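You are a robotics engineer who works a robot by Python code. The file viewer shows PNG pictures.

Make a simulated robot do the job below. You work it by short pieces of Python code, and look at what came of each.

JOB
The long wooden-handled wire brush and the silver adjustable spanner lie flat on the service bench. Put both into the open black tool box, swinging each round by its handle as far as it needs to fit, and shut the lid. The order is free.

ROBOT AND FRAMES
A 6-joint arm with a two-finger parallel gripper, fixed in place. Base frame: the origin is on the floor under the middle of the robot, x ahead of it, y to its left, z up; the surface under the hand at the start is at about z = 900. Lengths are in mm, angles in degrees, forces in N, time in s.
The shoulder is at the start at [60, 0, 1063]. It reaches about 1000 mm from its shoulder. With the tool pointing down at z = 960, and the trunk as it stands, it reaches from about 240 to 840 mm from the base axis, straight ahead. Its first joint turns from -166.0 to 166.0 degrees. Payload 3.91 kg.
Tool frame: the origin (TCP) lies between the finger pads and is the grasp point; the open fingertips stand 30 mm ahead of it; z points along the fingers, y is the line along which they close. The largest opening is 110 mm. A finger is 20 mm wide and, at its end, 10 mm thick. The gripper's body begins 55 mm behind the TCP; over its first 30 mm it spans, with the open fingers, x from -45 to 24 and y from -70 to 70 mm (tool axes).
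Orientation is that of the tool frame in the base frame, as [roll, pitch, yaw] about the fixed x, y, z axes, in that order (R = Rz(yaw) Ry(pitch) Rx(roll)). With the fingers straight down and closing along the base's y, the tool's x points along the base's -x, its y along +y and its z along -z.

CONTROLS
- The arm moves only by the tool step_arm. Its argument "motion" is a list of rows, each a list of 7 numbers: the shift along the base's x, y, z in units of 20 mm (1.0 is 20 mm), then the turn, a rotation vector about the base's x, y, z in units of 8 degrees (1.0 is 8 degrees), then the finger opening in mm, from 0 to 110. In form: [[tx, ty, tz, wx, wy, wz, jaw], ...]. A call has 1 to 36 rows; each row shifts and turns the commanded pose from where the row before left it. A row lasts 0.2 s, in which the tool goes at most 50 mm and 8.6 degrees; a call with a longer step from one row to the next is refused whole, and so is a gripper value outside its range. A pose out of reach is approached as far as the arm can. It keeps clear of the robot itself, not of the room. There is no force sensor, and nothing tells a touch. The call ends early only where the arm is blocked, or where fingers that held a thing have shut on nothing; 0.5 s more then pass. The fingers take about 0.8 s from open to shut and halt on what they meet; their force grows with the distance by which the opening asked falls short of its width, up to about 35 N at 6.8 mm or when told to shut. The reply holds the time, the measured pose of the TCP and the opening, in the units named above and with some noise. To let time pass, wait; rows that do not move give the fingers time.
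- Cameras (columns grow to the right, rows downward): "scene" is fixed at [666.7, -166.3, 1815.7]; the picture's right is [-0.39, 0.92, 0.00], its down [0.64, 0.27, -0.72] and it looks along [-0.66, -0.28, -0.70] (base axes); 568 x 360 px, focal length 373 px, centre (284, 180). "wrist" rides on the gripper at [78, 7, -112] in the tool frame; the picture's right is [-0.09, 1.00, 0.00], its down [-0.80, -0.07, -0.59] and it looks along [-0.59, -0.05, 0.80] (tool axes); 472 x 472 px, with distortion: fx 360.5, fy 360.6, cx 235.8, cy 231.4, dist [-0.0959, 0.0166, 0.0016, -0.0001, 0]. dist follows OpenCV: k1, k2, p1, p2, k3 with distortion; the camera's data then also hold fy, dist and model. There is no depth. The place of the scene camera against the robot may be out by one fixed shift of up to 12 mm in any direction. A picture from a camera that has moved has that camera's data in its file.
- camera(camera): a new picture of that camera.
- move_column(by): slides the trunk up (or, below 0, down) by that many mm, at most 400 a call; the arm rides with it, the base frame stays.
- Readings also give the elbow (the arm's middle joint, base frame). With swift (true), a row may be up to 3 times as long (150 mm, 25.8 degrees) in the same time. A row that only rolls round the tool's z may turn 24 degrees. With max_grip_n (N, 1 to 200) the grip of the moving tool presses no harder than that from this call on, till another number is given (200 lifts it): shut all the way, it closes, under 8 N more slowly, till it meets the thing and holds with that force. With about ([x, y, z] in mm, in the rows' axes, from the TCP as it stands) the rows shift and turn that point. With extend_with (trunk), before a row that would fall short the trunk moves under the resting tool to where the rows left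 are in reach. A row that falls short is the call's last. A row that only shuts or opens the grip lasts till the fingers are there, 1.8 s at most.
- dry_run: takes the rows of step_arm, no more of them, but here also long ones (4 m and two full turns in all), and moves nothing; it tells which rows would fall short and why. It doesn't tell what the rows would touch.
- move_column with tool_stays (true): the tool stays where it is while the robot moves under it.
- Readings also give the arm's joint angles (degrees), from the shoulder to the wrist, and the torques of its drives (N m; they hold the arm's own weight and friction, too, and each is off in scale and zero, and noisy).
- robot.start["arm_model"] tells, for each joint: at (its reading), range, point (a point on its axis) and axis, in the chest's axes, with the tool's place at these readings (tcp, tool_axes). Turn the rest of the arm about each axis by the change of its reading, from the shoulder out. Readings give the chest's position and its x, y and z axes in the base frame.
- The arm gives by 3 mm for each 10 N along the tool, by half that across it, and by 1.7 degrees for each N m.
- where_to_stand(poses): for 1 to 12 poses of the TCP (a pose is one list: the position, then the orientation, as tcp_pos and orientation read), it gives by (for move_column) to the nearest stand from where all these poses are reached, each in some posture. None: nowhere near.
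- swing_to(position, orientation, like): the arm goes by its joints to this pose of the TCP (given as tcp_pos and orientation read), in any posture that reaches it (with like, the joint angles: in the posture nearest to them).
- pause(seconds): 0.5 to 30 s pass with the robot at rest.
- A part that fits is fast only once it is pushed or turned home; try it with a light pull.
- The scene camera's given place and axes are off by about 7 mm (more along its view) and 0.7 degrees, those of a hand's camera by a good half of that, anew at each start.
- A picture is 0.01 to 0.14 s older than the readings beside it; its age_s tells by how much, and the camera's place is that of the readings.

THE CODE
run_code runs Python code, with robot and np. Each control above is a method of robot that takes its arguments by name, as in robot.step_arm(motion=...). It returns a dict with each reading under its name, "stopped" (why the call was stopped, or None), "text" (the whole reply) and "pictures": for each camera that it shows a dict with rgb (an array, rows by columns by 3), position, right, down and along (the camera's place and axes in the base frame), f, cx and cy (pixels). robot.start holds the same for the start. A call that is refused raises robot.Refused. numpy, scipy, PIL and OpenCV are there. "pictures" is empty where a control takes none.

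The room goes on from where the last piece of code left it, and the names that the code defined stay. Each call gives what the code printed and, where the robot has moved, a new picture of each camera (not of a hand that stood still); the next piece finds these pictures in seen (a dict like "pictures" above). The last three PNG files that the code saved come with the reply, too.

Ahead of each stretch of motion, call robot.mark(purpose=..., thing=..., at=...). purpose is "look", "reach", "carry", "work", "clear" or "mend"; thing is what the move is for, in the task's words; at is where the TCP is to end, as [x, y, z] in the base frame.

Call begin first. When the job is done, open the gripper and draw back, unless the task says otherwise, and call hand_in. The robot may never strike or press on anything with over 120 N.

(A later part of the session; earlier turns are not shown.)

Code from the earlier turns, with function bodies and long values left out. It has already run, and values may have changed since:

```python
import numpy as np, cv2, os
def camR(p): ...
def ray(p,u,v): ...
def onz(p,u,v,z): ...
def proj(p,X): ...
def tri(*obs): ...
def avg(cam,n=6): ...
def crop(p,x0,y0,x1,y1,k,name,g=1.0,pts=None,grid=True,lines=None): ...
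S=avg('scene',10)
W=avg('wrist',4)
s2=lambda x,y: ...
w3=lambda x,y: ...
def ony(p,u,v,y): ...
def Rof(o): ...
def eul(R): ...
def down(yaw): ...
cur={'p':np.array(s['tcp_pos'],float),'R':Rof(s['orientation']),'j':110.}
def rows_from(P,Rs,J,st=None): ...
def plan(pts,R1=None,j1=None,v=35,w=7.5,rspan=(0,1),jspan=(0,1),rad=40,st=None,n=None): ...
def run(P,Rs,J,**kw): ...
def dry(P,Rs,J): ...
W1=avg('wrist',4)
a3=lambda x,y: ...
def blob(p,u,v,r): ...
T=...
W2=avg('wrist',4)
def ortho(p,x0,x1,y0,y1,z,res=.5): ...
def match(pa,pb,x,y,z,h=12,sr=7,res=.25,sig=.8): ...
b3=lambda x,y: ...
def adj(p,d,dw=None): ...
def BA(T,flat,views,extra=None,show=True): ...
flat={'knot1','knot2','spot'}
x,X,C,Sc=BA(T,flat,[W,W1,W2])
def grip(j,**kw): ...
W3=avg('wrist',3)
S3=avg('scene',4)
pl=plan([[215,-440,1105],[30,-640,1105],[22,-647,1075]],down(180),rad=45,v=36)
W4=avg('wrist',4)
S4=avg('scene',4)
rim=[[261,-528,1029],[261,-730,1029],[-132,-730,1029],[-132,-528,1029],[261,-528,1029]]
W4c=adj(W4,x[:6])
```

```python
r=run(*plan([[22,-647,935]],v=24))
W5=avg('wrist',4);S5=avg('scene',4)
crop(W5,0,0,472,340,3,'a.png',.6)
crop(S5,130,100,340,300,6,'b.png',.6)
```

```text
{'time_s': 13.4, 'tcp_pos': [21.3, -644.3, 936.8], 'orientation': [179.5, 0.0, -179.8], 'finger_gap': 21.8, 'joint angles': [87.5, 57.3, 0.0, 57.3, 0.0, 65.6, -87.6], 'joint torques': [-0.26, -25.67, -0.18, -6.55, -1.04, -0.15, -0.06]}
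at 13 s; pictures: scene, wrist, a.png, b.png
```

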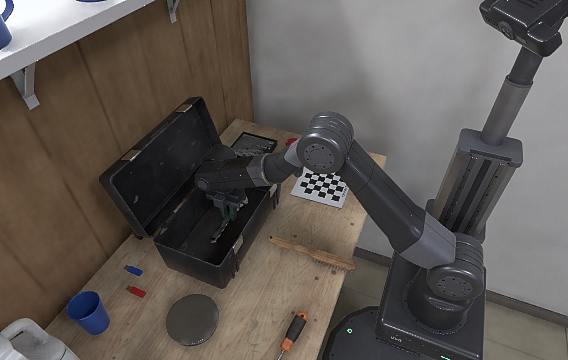

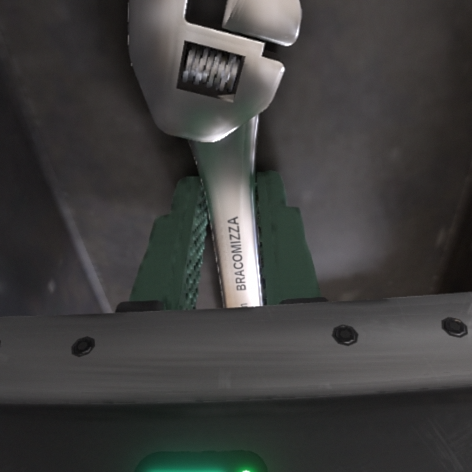

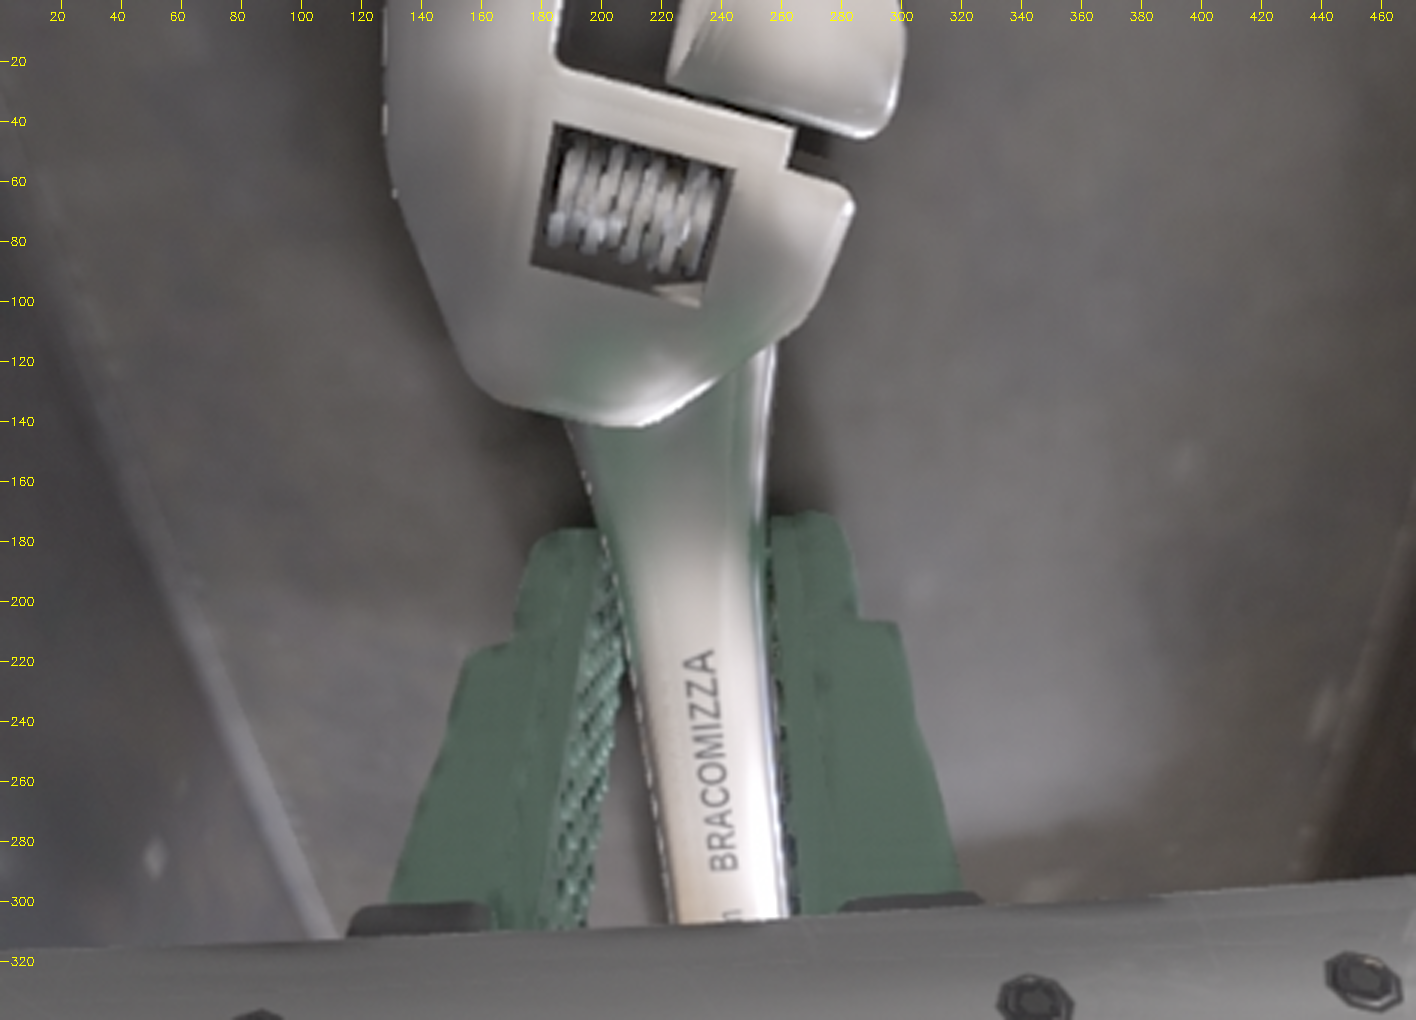

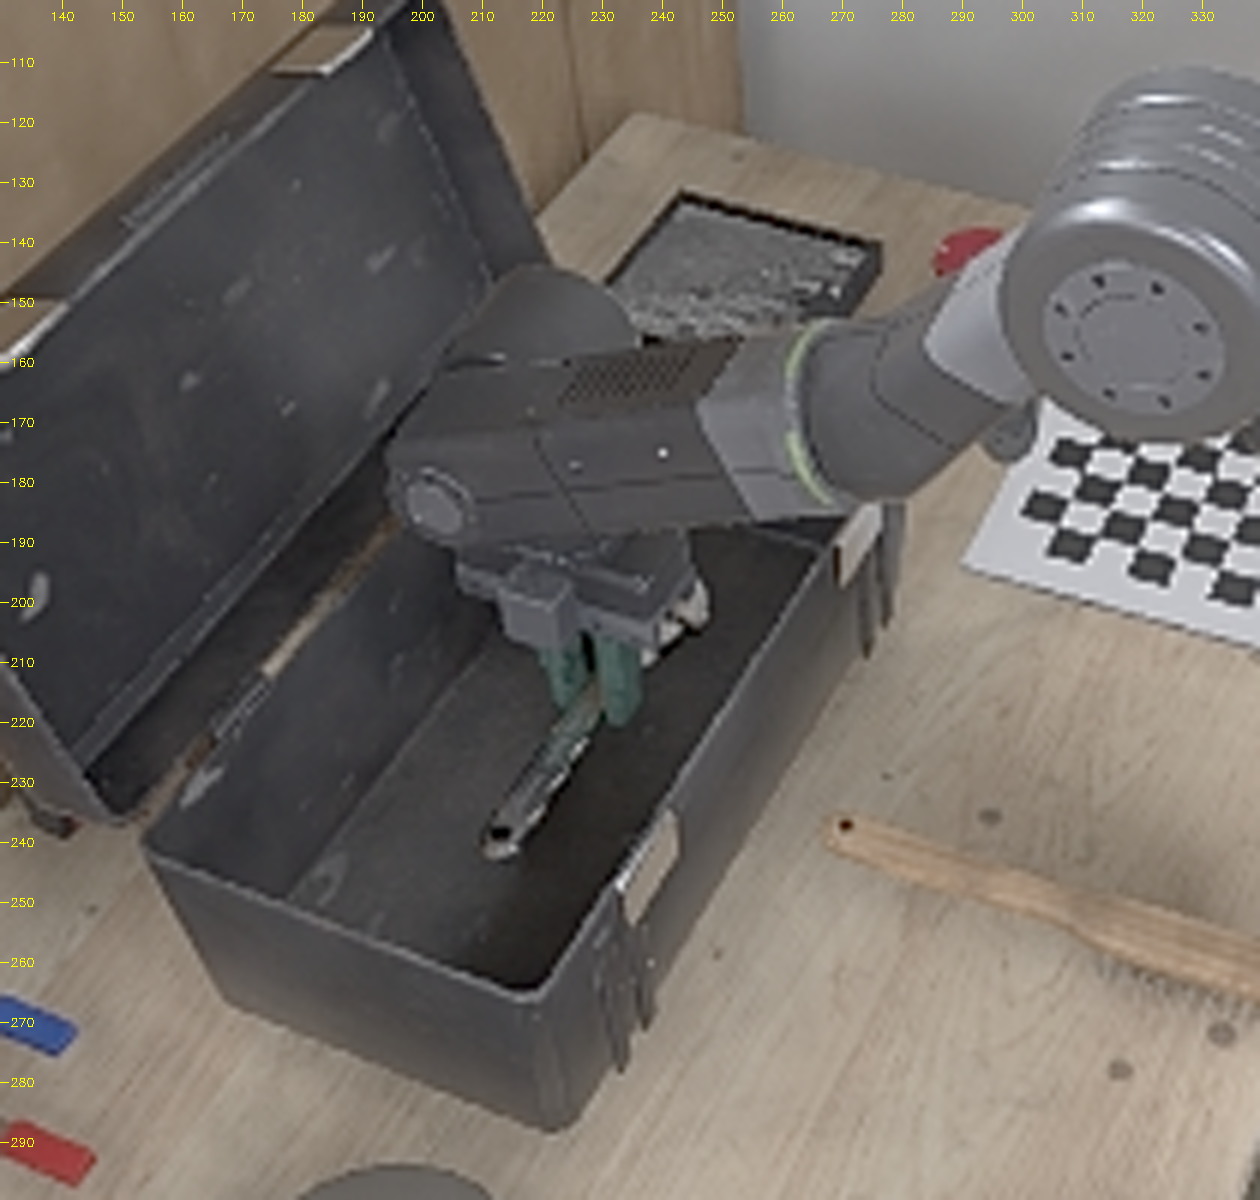

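```python
for z in (920,935,945): print(z,[onz(Sc,u,v,z) for u,v in [(267,237),(270.5,237),(310,250.5),(356,264)]])
r=run([cur['p']+[0,0,-2.5]]*2,[cur['R']]*2,[0,44])
W6=avg('wrist',2);crop(W6,0,0,472,340,2,'c.png',.6)
robot.mark(purpose='clear',thing='silver adjustable spanner',at=[24,-640,1050])
r=run(*plan([[24,-640,1050]],v=36))
robot.mark(purpose='reach',thing='long wooden-handled wire brush',at=[66,-372,945])
pl=plan([[28,-625,1105],[66,-385,1105],[66,-372,1050]],down(90),56,rad=50,v=36,w=8)
r=run(*pl)
W7=avg('wrist',4);S7=avg('scene',4)
crop(W7,0,0,472,340,3,'a.png',.8)
crop(S7,150,130,370,300,6,'b.png',.6)
```

```text
920 [array([  58.1, -497. ,  920. ]), array([  54. , -487.3,  920. ]), array([  53.8, -361.1,  920. ]), array([  46.5, -226.1,  920. ])]
935 [array([  68.2, -491.6,  935. ]), array([  64.2, -482.1,  935. ]), array([  64., -358.,  935.]), array([  56.8, -225.2,  935. ])]
945 [array([  75., -488.,  945.]), array([  71. , -478.6,  945. ]), array([  70.8, -355.9,  945. ]), array([  63.7, -224.6,  945. ])]
{'time_s': 14.3, 'tcp_pos': [22.1, -645.0, 932.9], 'orientation': [-179.9, 0.2, -179.9], 'finger_gap': 43.5, 'joint angles': [87.6, 57.2, 0.0, 57.7, 0.2, 64.9, -87.8], 'joint torques': [-0.31, -24.57, -0.4, -5.34, -0.7, 0.01, -0.08]}
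{'time_s': 15.8, 'tcp_pos': [23.2, -639.2, 1050.7], 'orientation': [-179.9, 0.2, -179.9], 'finger_gap': 43.6, 'joint angles': [87.5, 49.1, 0.0, 53.0, 0.2, 77.7, -87.6], 'joint torques': [-0.63, -23.82, -0.31, -6.2, -0.85, -0.13, -0.09]}
{'time_s': 18.8, 'tcp_pos': [67.9, -371.4, 1050.5], 'orientation': [-180.0, -0.1, 90.1], 'finger_gap': 55.9, 'joint angles': [78.7, 17.8, 0.0, 103.8, -0.1, 58.5, 11.3], 'joint torques': [-0.3, -11.51, -0.39, -5.13, -0.62, 0.04, -0.07]}
at 19 s; pictures: scene, wrist, c.png, a.png, b.png
```

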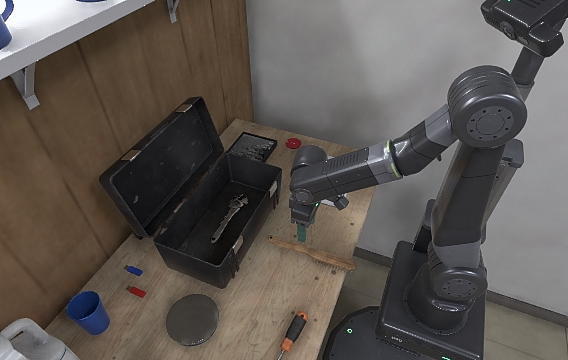

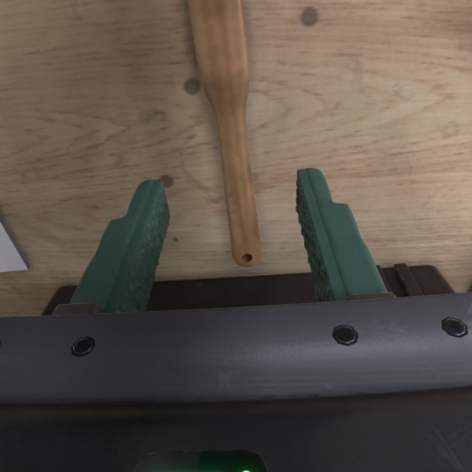

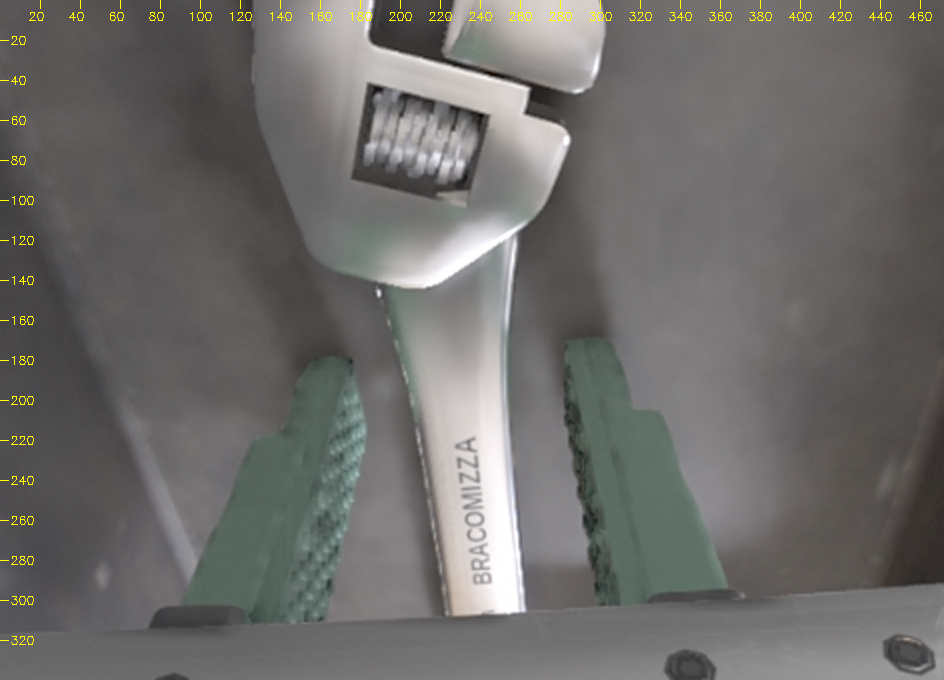

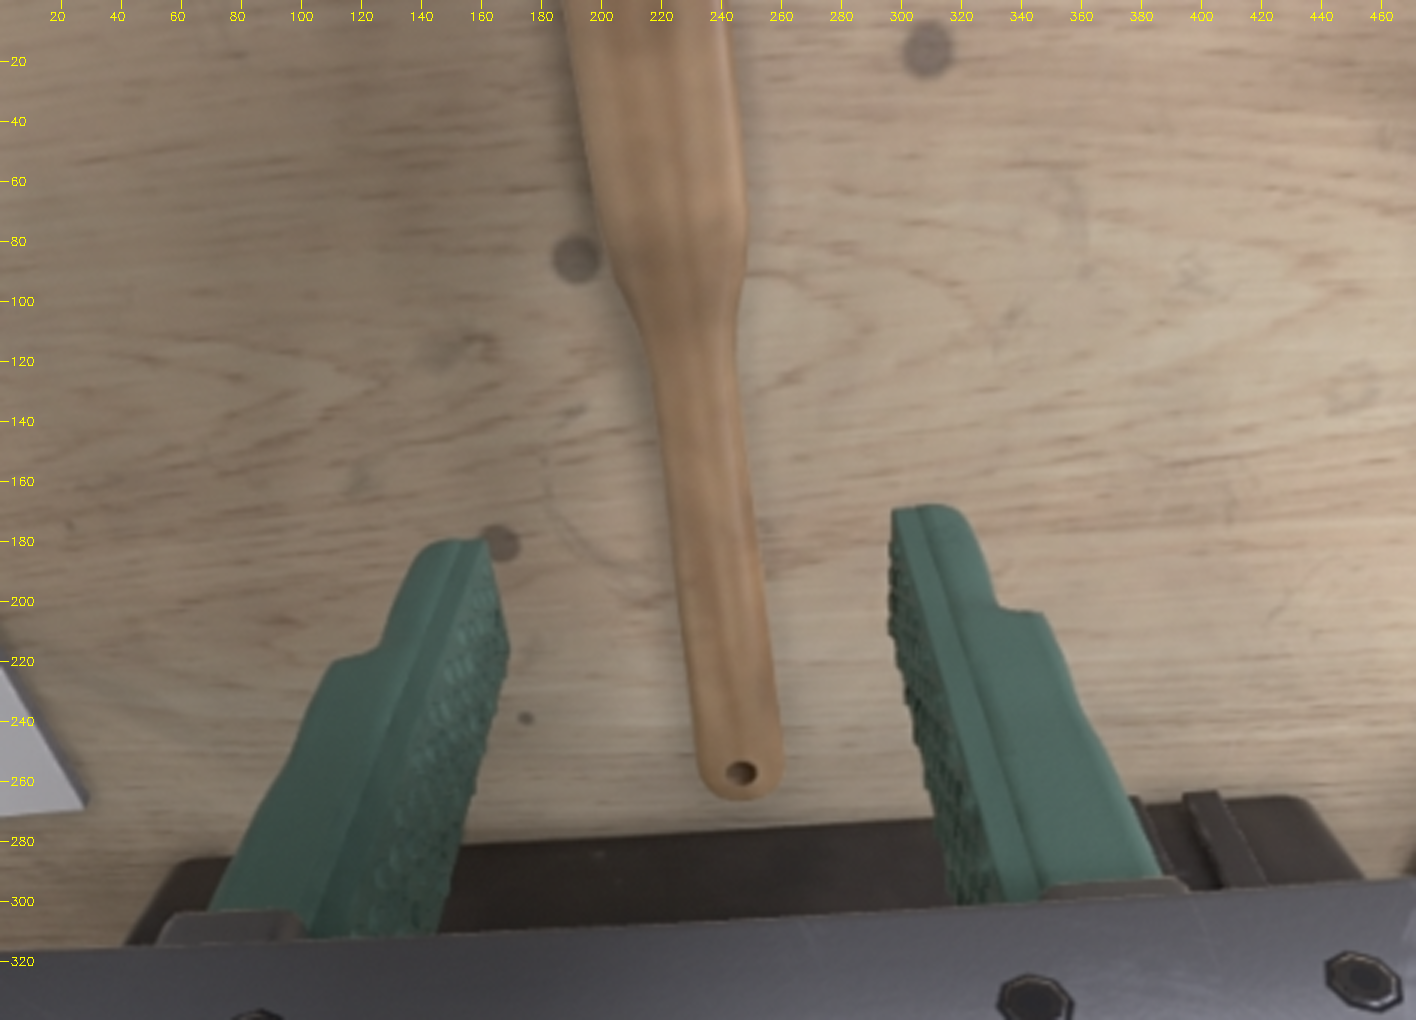

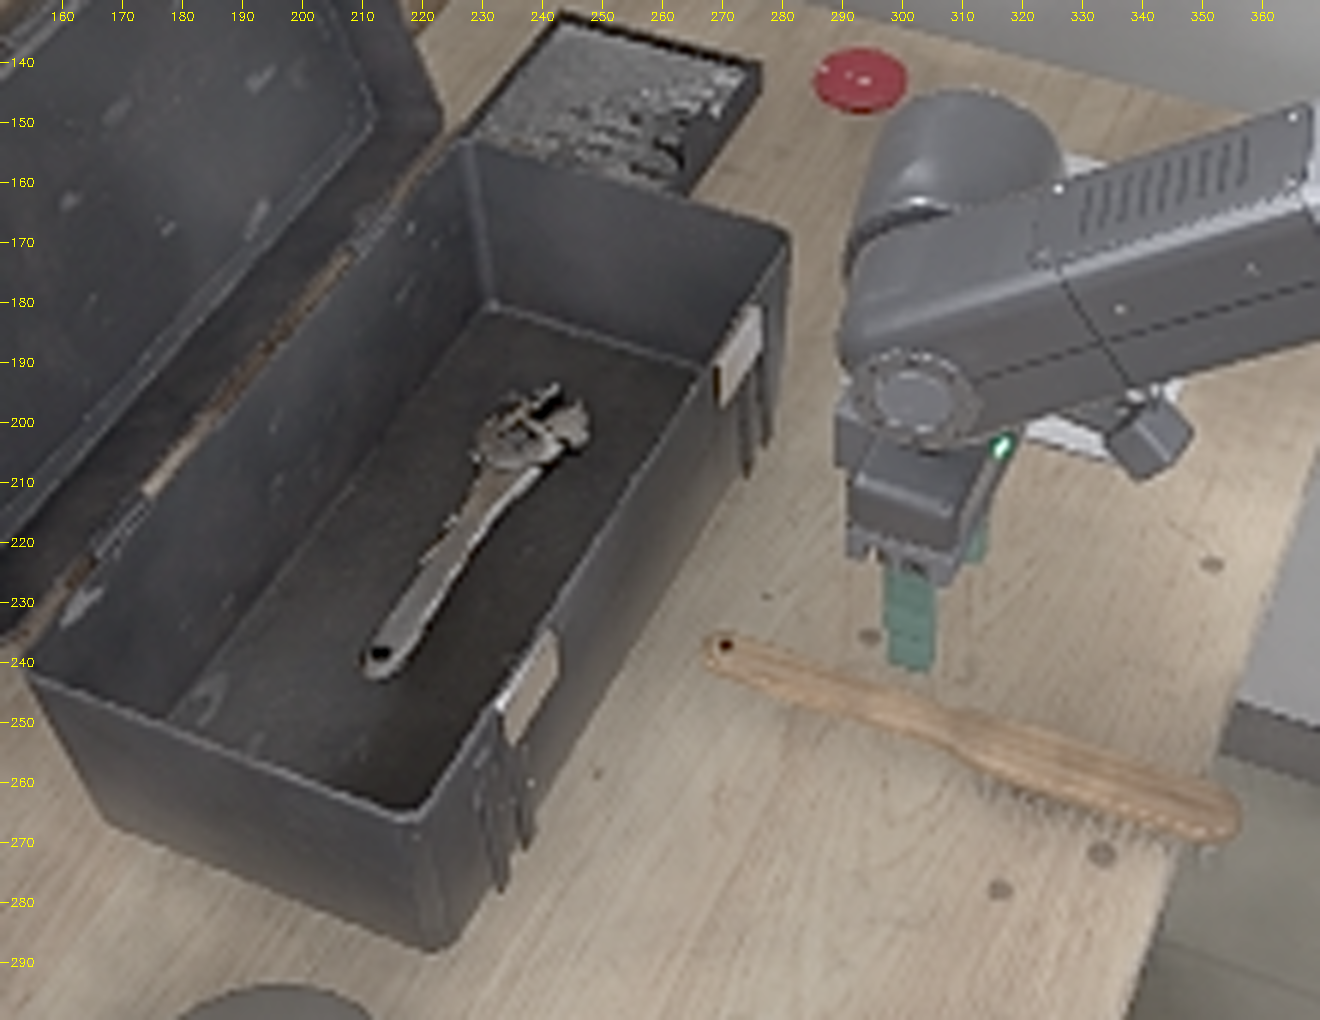

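```python
c3=lambda x,y:(W7,(x+.5)/3-.5,(y+.5)/3-.5)
T['k3']=[blob(*c3(928,50),10),blob(S,316,277.7,3)];T['k4']=[c3(500,543),blob(S,294.5,235.6,2.5)];T['k5']=[blob(*c3(526,718),4),blob(S,277.3,228.8,1.6)]
flat|={'k3','k4','k5'}
T['brhole']=[blob(*c3(741,773),6.5),blob(S,270.5,237,1.8)]
T['board']=[c3(84,807),(S,290,194)]
x,X,C,Sc=BA(T,flat,[W,W1,W2,W7])
for k in ['k3','k4','k5','brhole','board','rimc']:print(k,X[k])
W7c=C[3]
for z in (935,942):
  for a,b in [((566,10),(730,10)),((600,220),(748,220)),((640,330),(738,330)),((655,400),(742,400)),((672,550),(760,550)),((695,740),(782,740))]:
    A=onz(W7c,*c3(*a)[1:],z);B=onz(W7c,*c3(*b)[1:],z);print(z,(A+B)/2,np.linalg.norm(A-B).round(1))
def onx(p,u,v,xx):
    o,r=ray(p,u,v); return o+r*(xx-o[0])/r[0]
crop(S,255,220,365,285,12,'a.png',.8)
```

```text
cost 8.723777554078975 wrist [ 2.46 -0.87 -0.1   0.01  0.05  0.29] scene [-6.89 -3.95 -2.22 -0.19  0.16 -0.26] bench 904.5316772154608 2.670613171824079
[[ 0.11 -0.29 -0.06  0.08  0.02  0.02]
 [-0.27 -0.29  0.71  0.03 -0.01  0.  ]
 [-0.    0.73 -0.73 -0.05 -0.03 -0.04]
 [ 0.15 -0.08  0.02  0.01  0.03 -0.01]]
k3 [ 120.3 -314.5  904.5]
k4 [   7.8 -424.4  904.5]
k5 [   3.9 -483.9  904.5]
brhole [  69.6 -475.9  945.2]
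board [-145.2 -502.6  912. ]
rimc [ 257.2 -527.9 1030.5]
935 [  63.8 -300.8  935. ] 30.1
935 [  64.8 -338.9  935. ] 29.7
935 [  65.7 -361.5  935. ] 20.7
935 [  66.3 -377.2  935. ] 19.1
935 [  67.1 -414.8  935. ] 21.0
935 [  68.6 -473.1  935. ] 23.5
942 [  64.2 -300.5  942. ] 29.2
942 [  65.2 -337.4  942. ] 28.8
942 [  66.  -359.4  942. ] 20.1
942 [  66.6 -374.6  942. ] 18.5
942 [  67.4 -411.   942. ] 20.3
942 [  68.8 -467.5  942. ] 22.7
at 19 s; pictures: a.png
```

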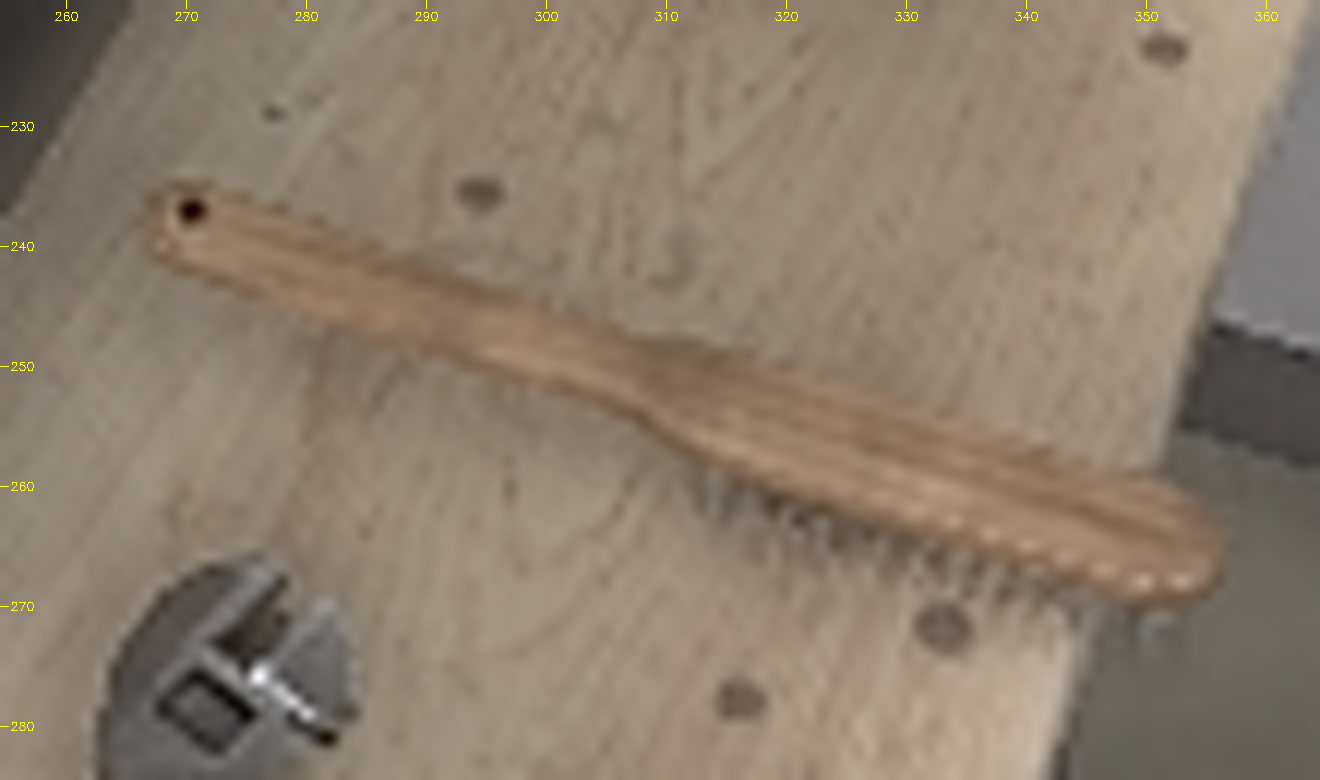

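```python
robot.mark(purpose='reach',thing='long wooden-handled wire brush',at=[66,-381,947])
r=run(*plan([[65.8,-381,947]],down(91.5),48,v=26))
W8=avg('wrist',2);crop(W8,0,0,472,340,2,'c.png',.8)
r=grip(0)
W9=avg('wrist',2);S9=avg('scene',4)
crop(W9,0,0,472,340,2,'a.png',.8);crop(S9,255,190,375,290,9,'b.png',.7)
```

```text
{'time_s': 20.7, 'tcp_pos': [66.0, -380.2, 947.2], 'orientation': [179.8, -0.2, 91.4], 'finger_gap': 48.6, 'joint angles': [79.2, 30.7, 0.0, 108.5, 0.3, 40.9, 9.1], 'joint torques': [-0.22, -14.59, -0.37, -3.68, -0.4, 0.04, -0.08]}
{'time_s': 21.6, 'tcp_pos': [66.3, -379.7, 947.2], 'orientation': [179.8, -0.3, 91.5], 'finger_gap': 18.5, 'joint angles': [79.2, 30.7, 0.0, 108.5, 0.4, 41.1, 9.0], 'joint torques': [-0.7, -13.37, -0.25, -2.79, -0.32, 0.16, -0.05]}
at 22 s; pictures: scene, wrist, c.png, a.png, b.png
```

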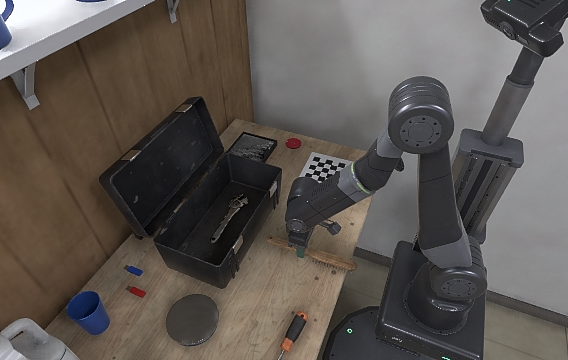

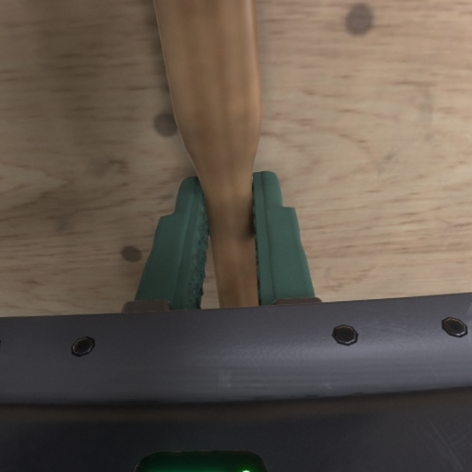

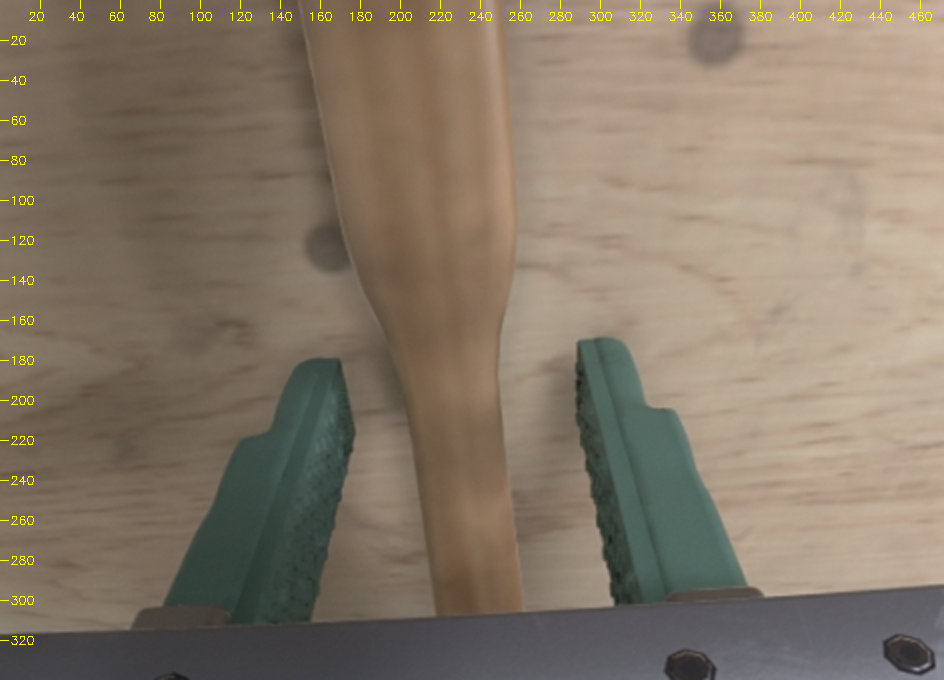

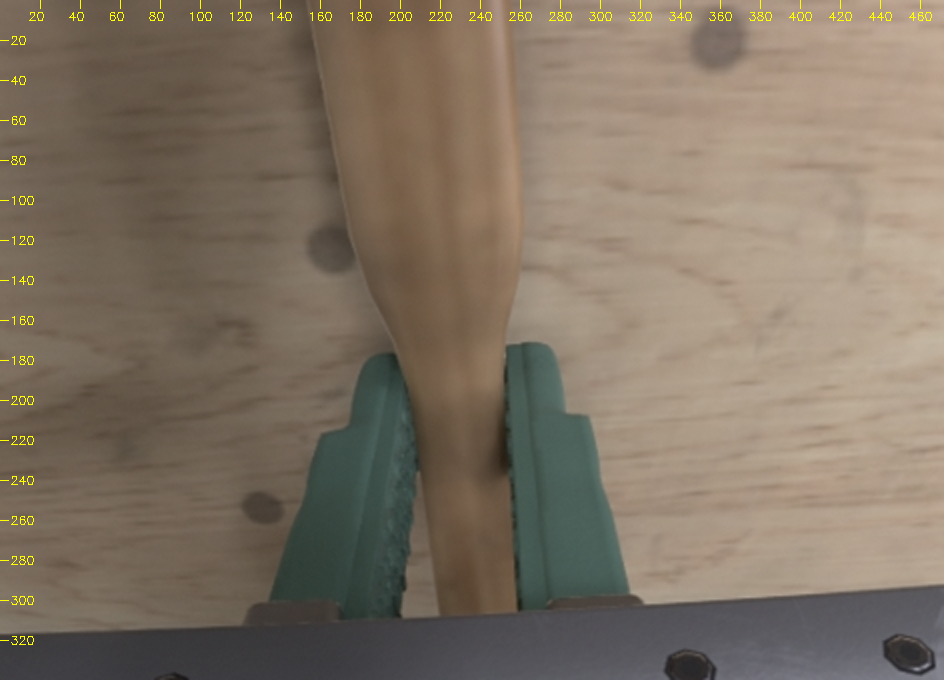

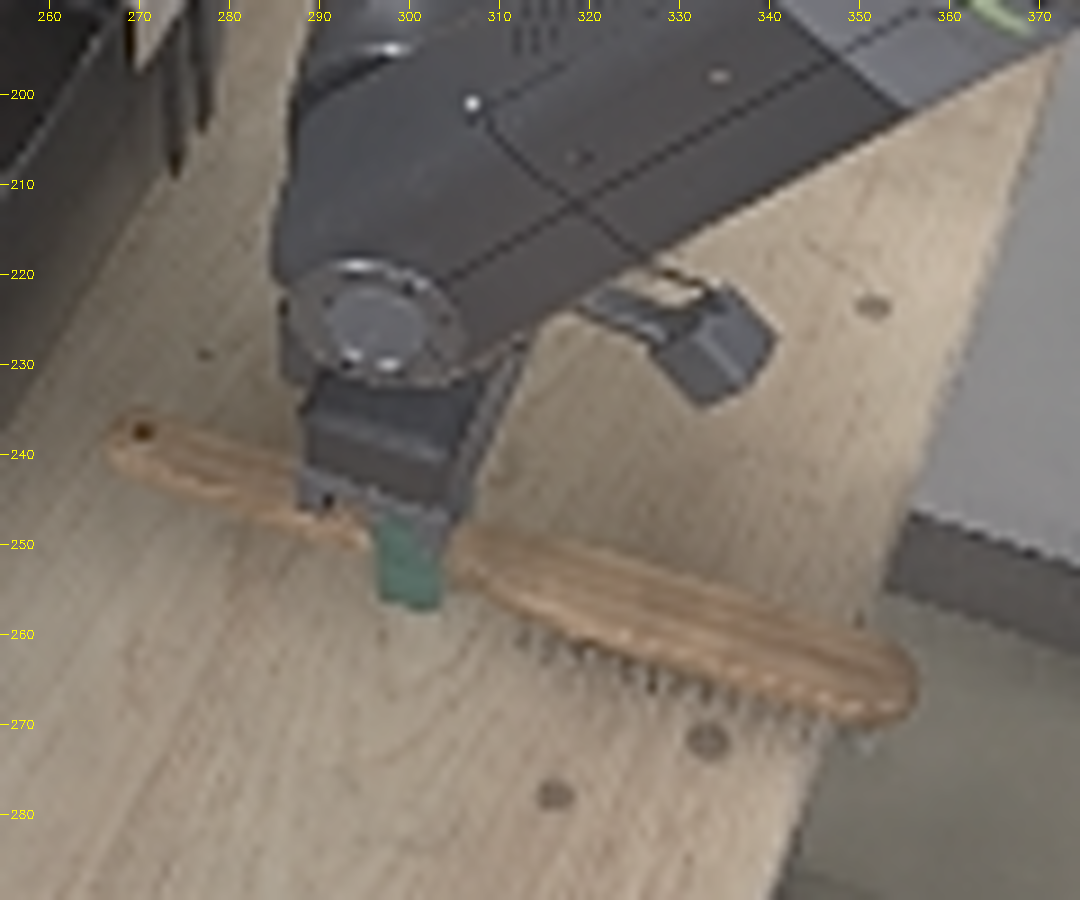

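```python
robot.mark(purpose='carry',thing='long wooden-handled wire brush',at=[126,-609,950])
pl=plan([[68,-386,1125],[124,-604,1125],[126,-609,1095]],down(176),rad=60,v=32,rspan=(.1,.85));dry(*pl)
r=run(*pl)
W10=avg('wrist',3);S10=avg('scene',4)
crop(W10,0,0,472,340,3,'a.png',.6,lines=[rim]);crop(S10,130,100,340,300,6,'b.png',.6)
crop(S,115,90,205,170,14,'c.png',.5)
```

```text
every row is in reach
{'time_s': 25.7, 'tcp_pos': [124.2, -608.7, 1095.8], 'orientation': [179.9, 0.0, 176.1], 'finger_gap': 18.5, 'joint angles': [77.7, 43.3, 0.0, 55.9, -0.1, 80.7, -73.7], 'joint torques': [-1.16, -22.58, -0.13, -6.71, -1.07, -0.11, -0.03]}
at 26 s; pictures: scene, wrist, a.png, b.png, c.png
```

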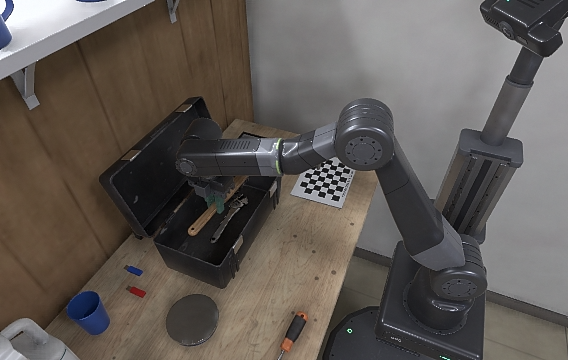

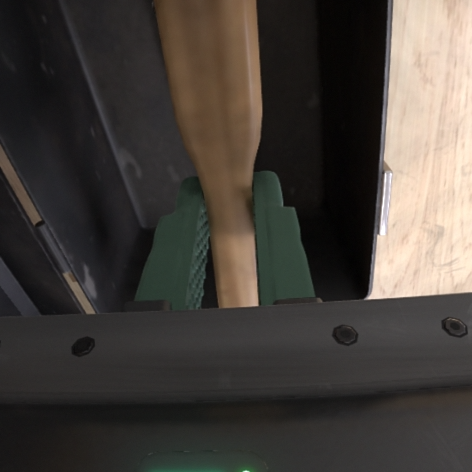

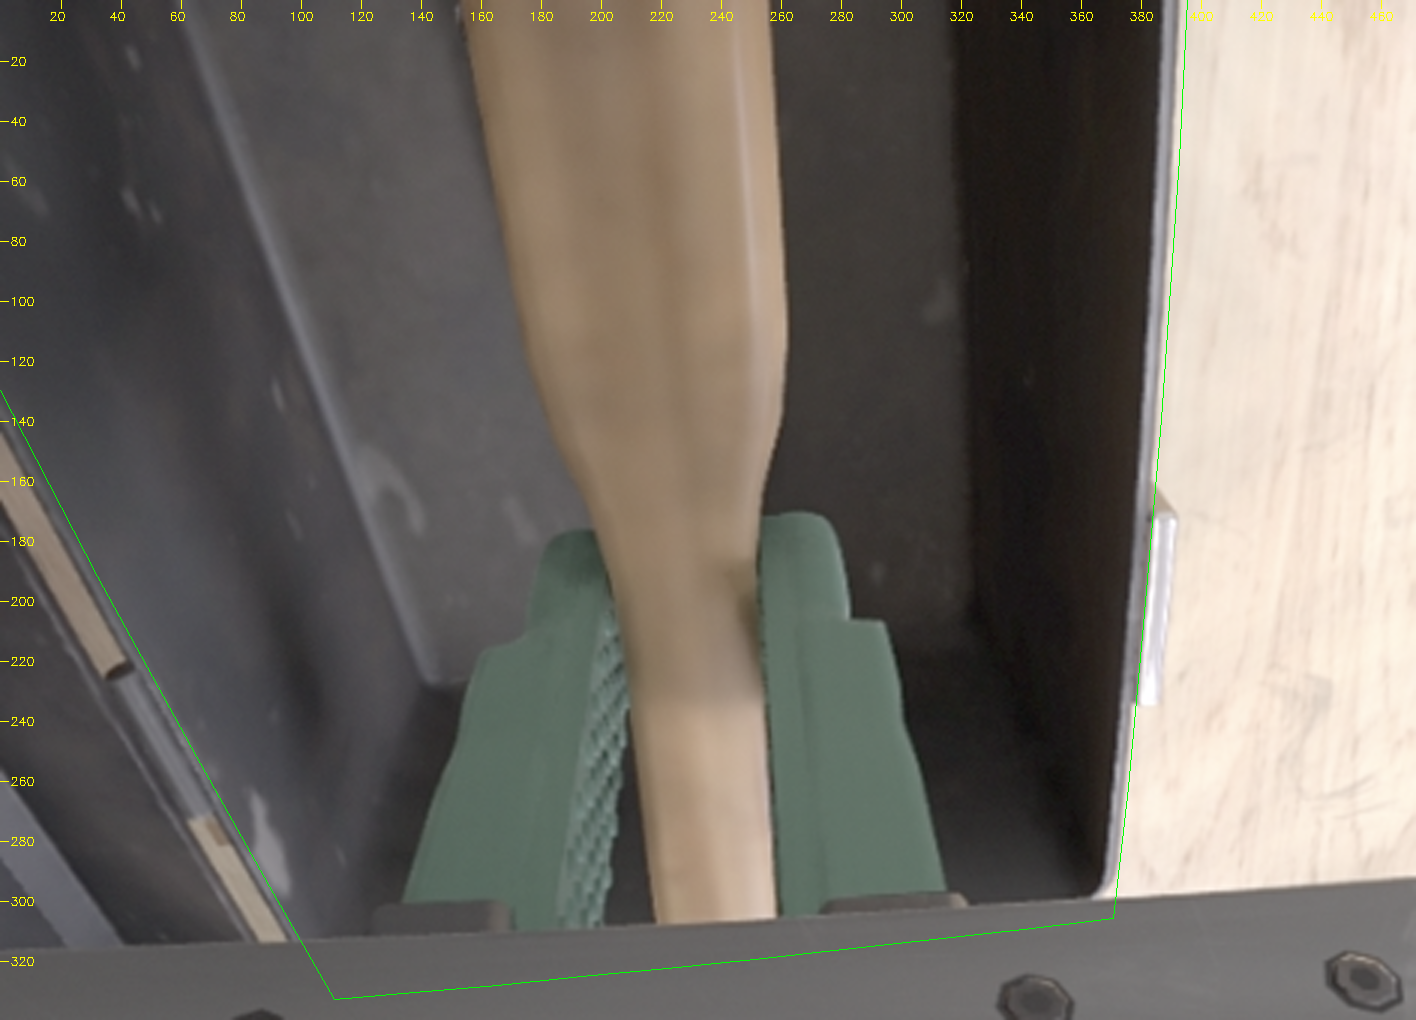

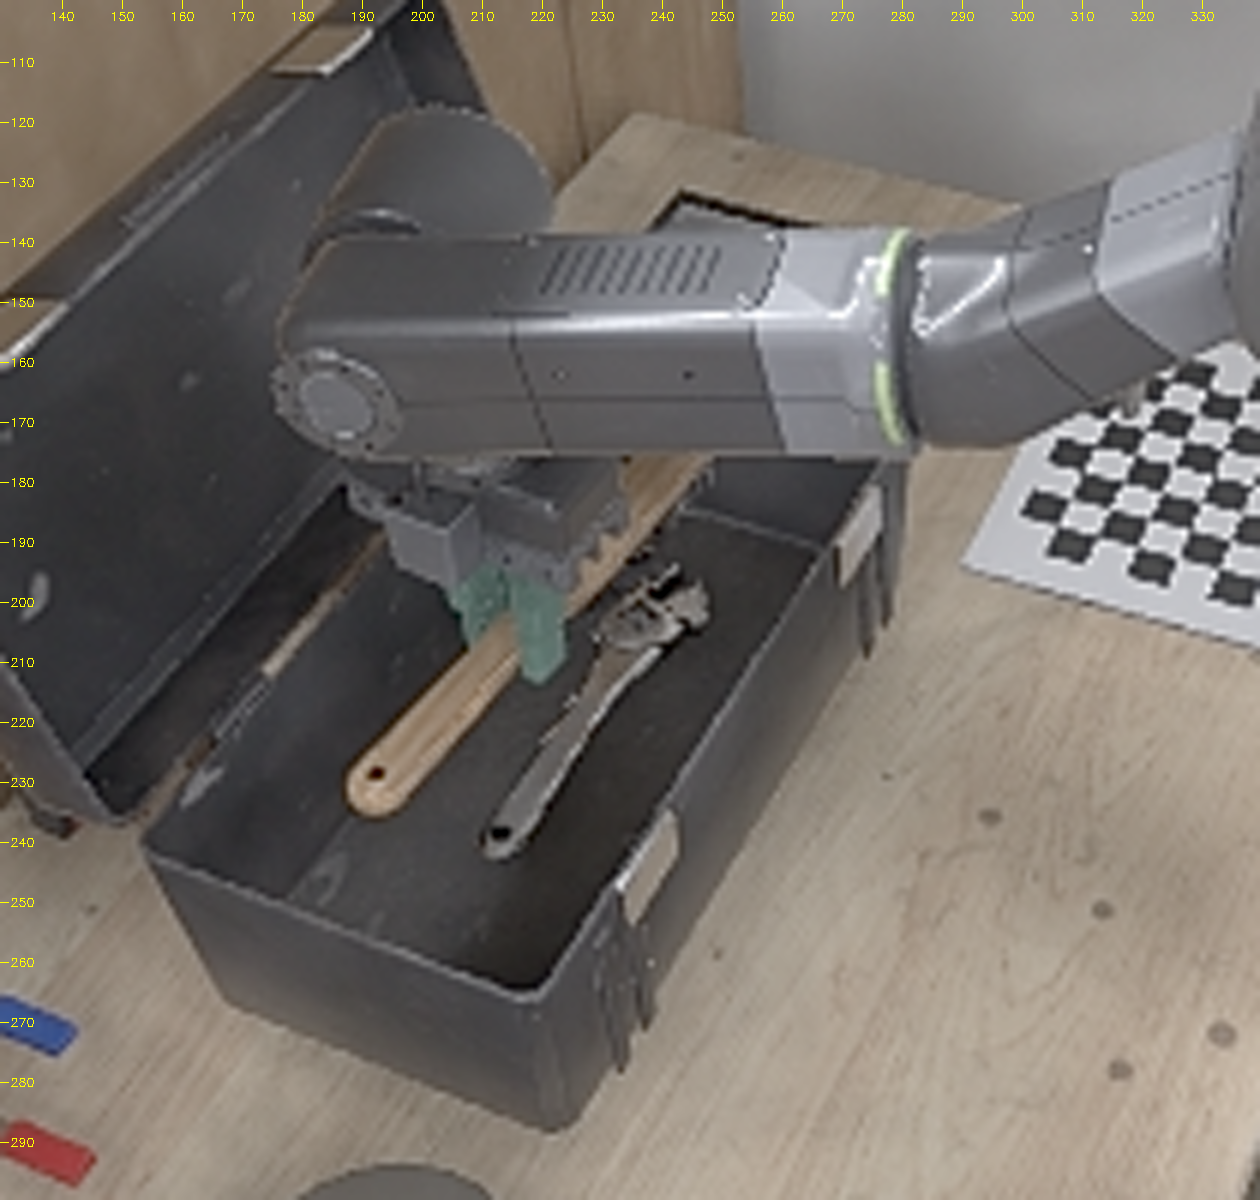

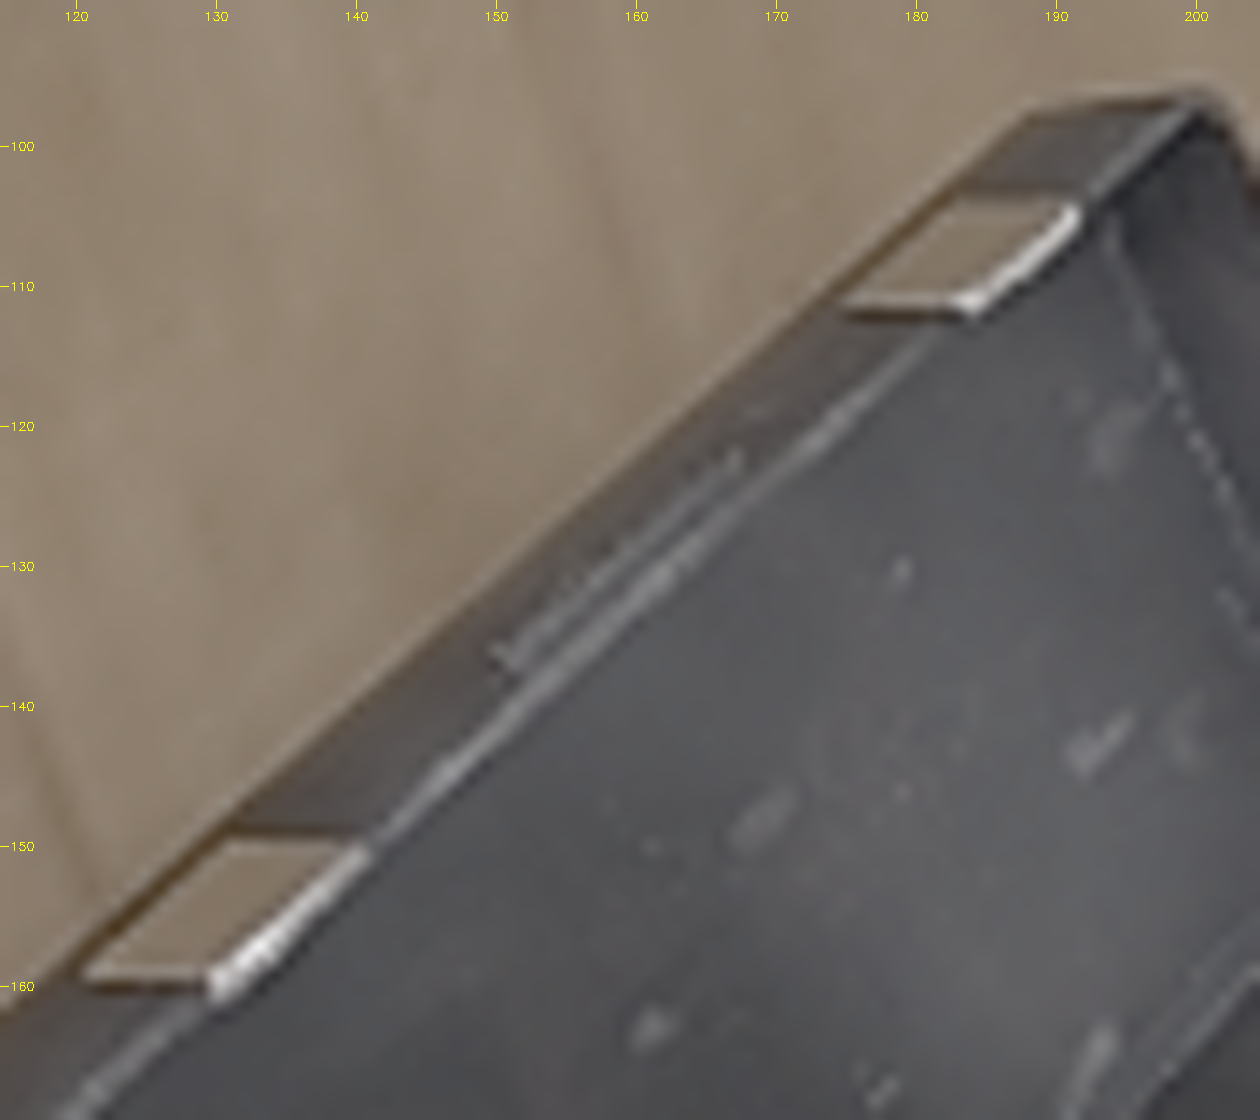

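```python
W10c=adj(W10,x[:6]);print(onz(W10c,142,228,905),onz(W10c,324,208,905),onz(W10c,366,297,1029))
r=run(*plan([[123,-610,949.5]],v=24))
W11=avg('wrist',3);S11=avg('scene',4)
crop(W11,0,0,472,340,3,'a.png',.6);crop(S11,130,100,340,300,6,'b.png',.6)
```

```text
[ 248.2 -724.3  905. ] [ 251.8 -536.5  905. ] [ 249.2 -529.9 1029. ]
{'time_s': 27.6, 'tcp_pos': [125.0, -608.1, 951.2], 'orientation': [179.9, -0.2, 176.1], 'finger_gap': 18.5, 'joint angles': [77.7, 52.1, 0.0, 65.0, -0.2, 62.9, -73.7], 'joint torques': [-0.37, -23.87, -0.68, -5.58, -0.76, -0.08, -0.1]}
at 28 s; pictures: scene, wrist, a.png, b.png
```

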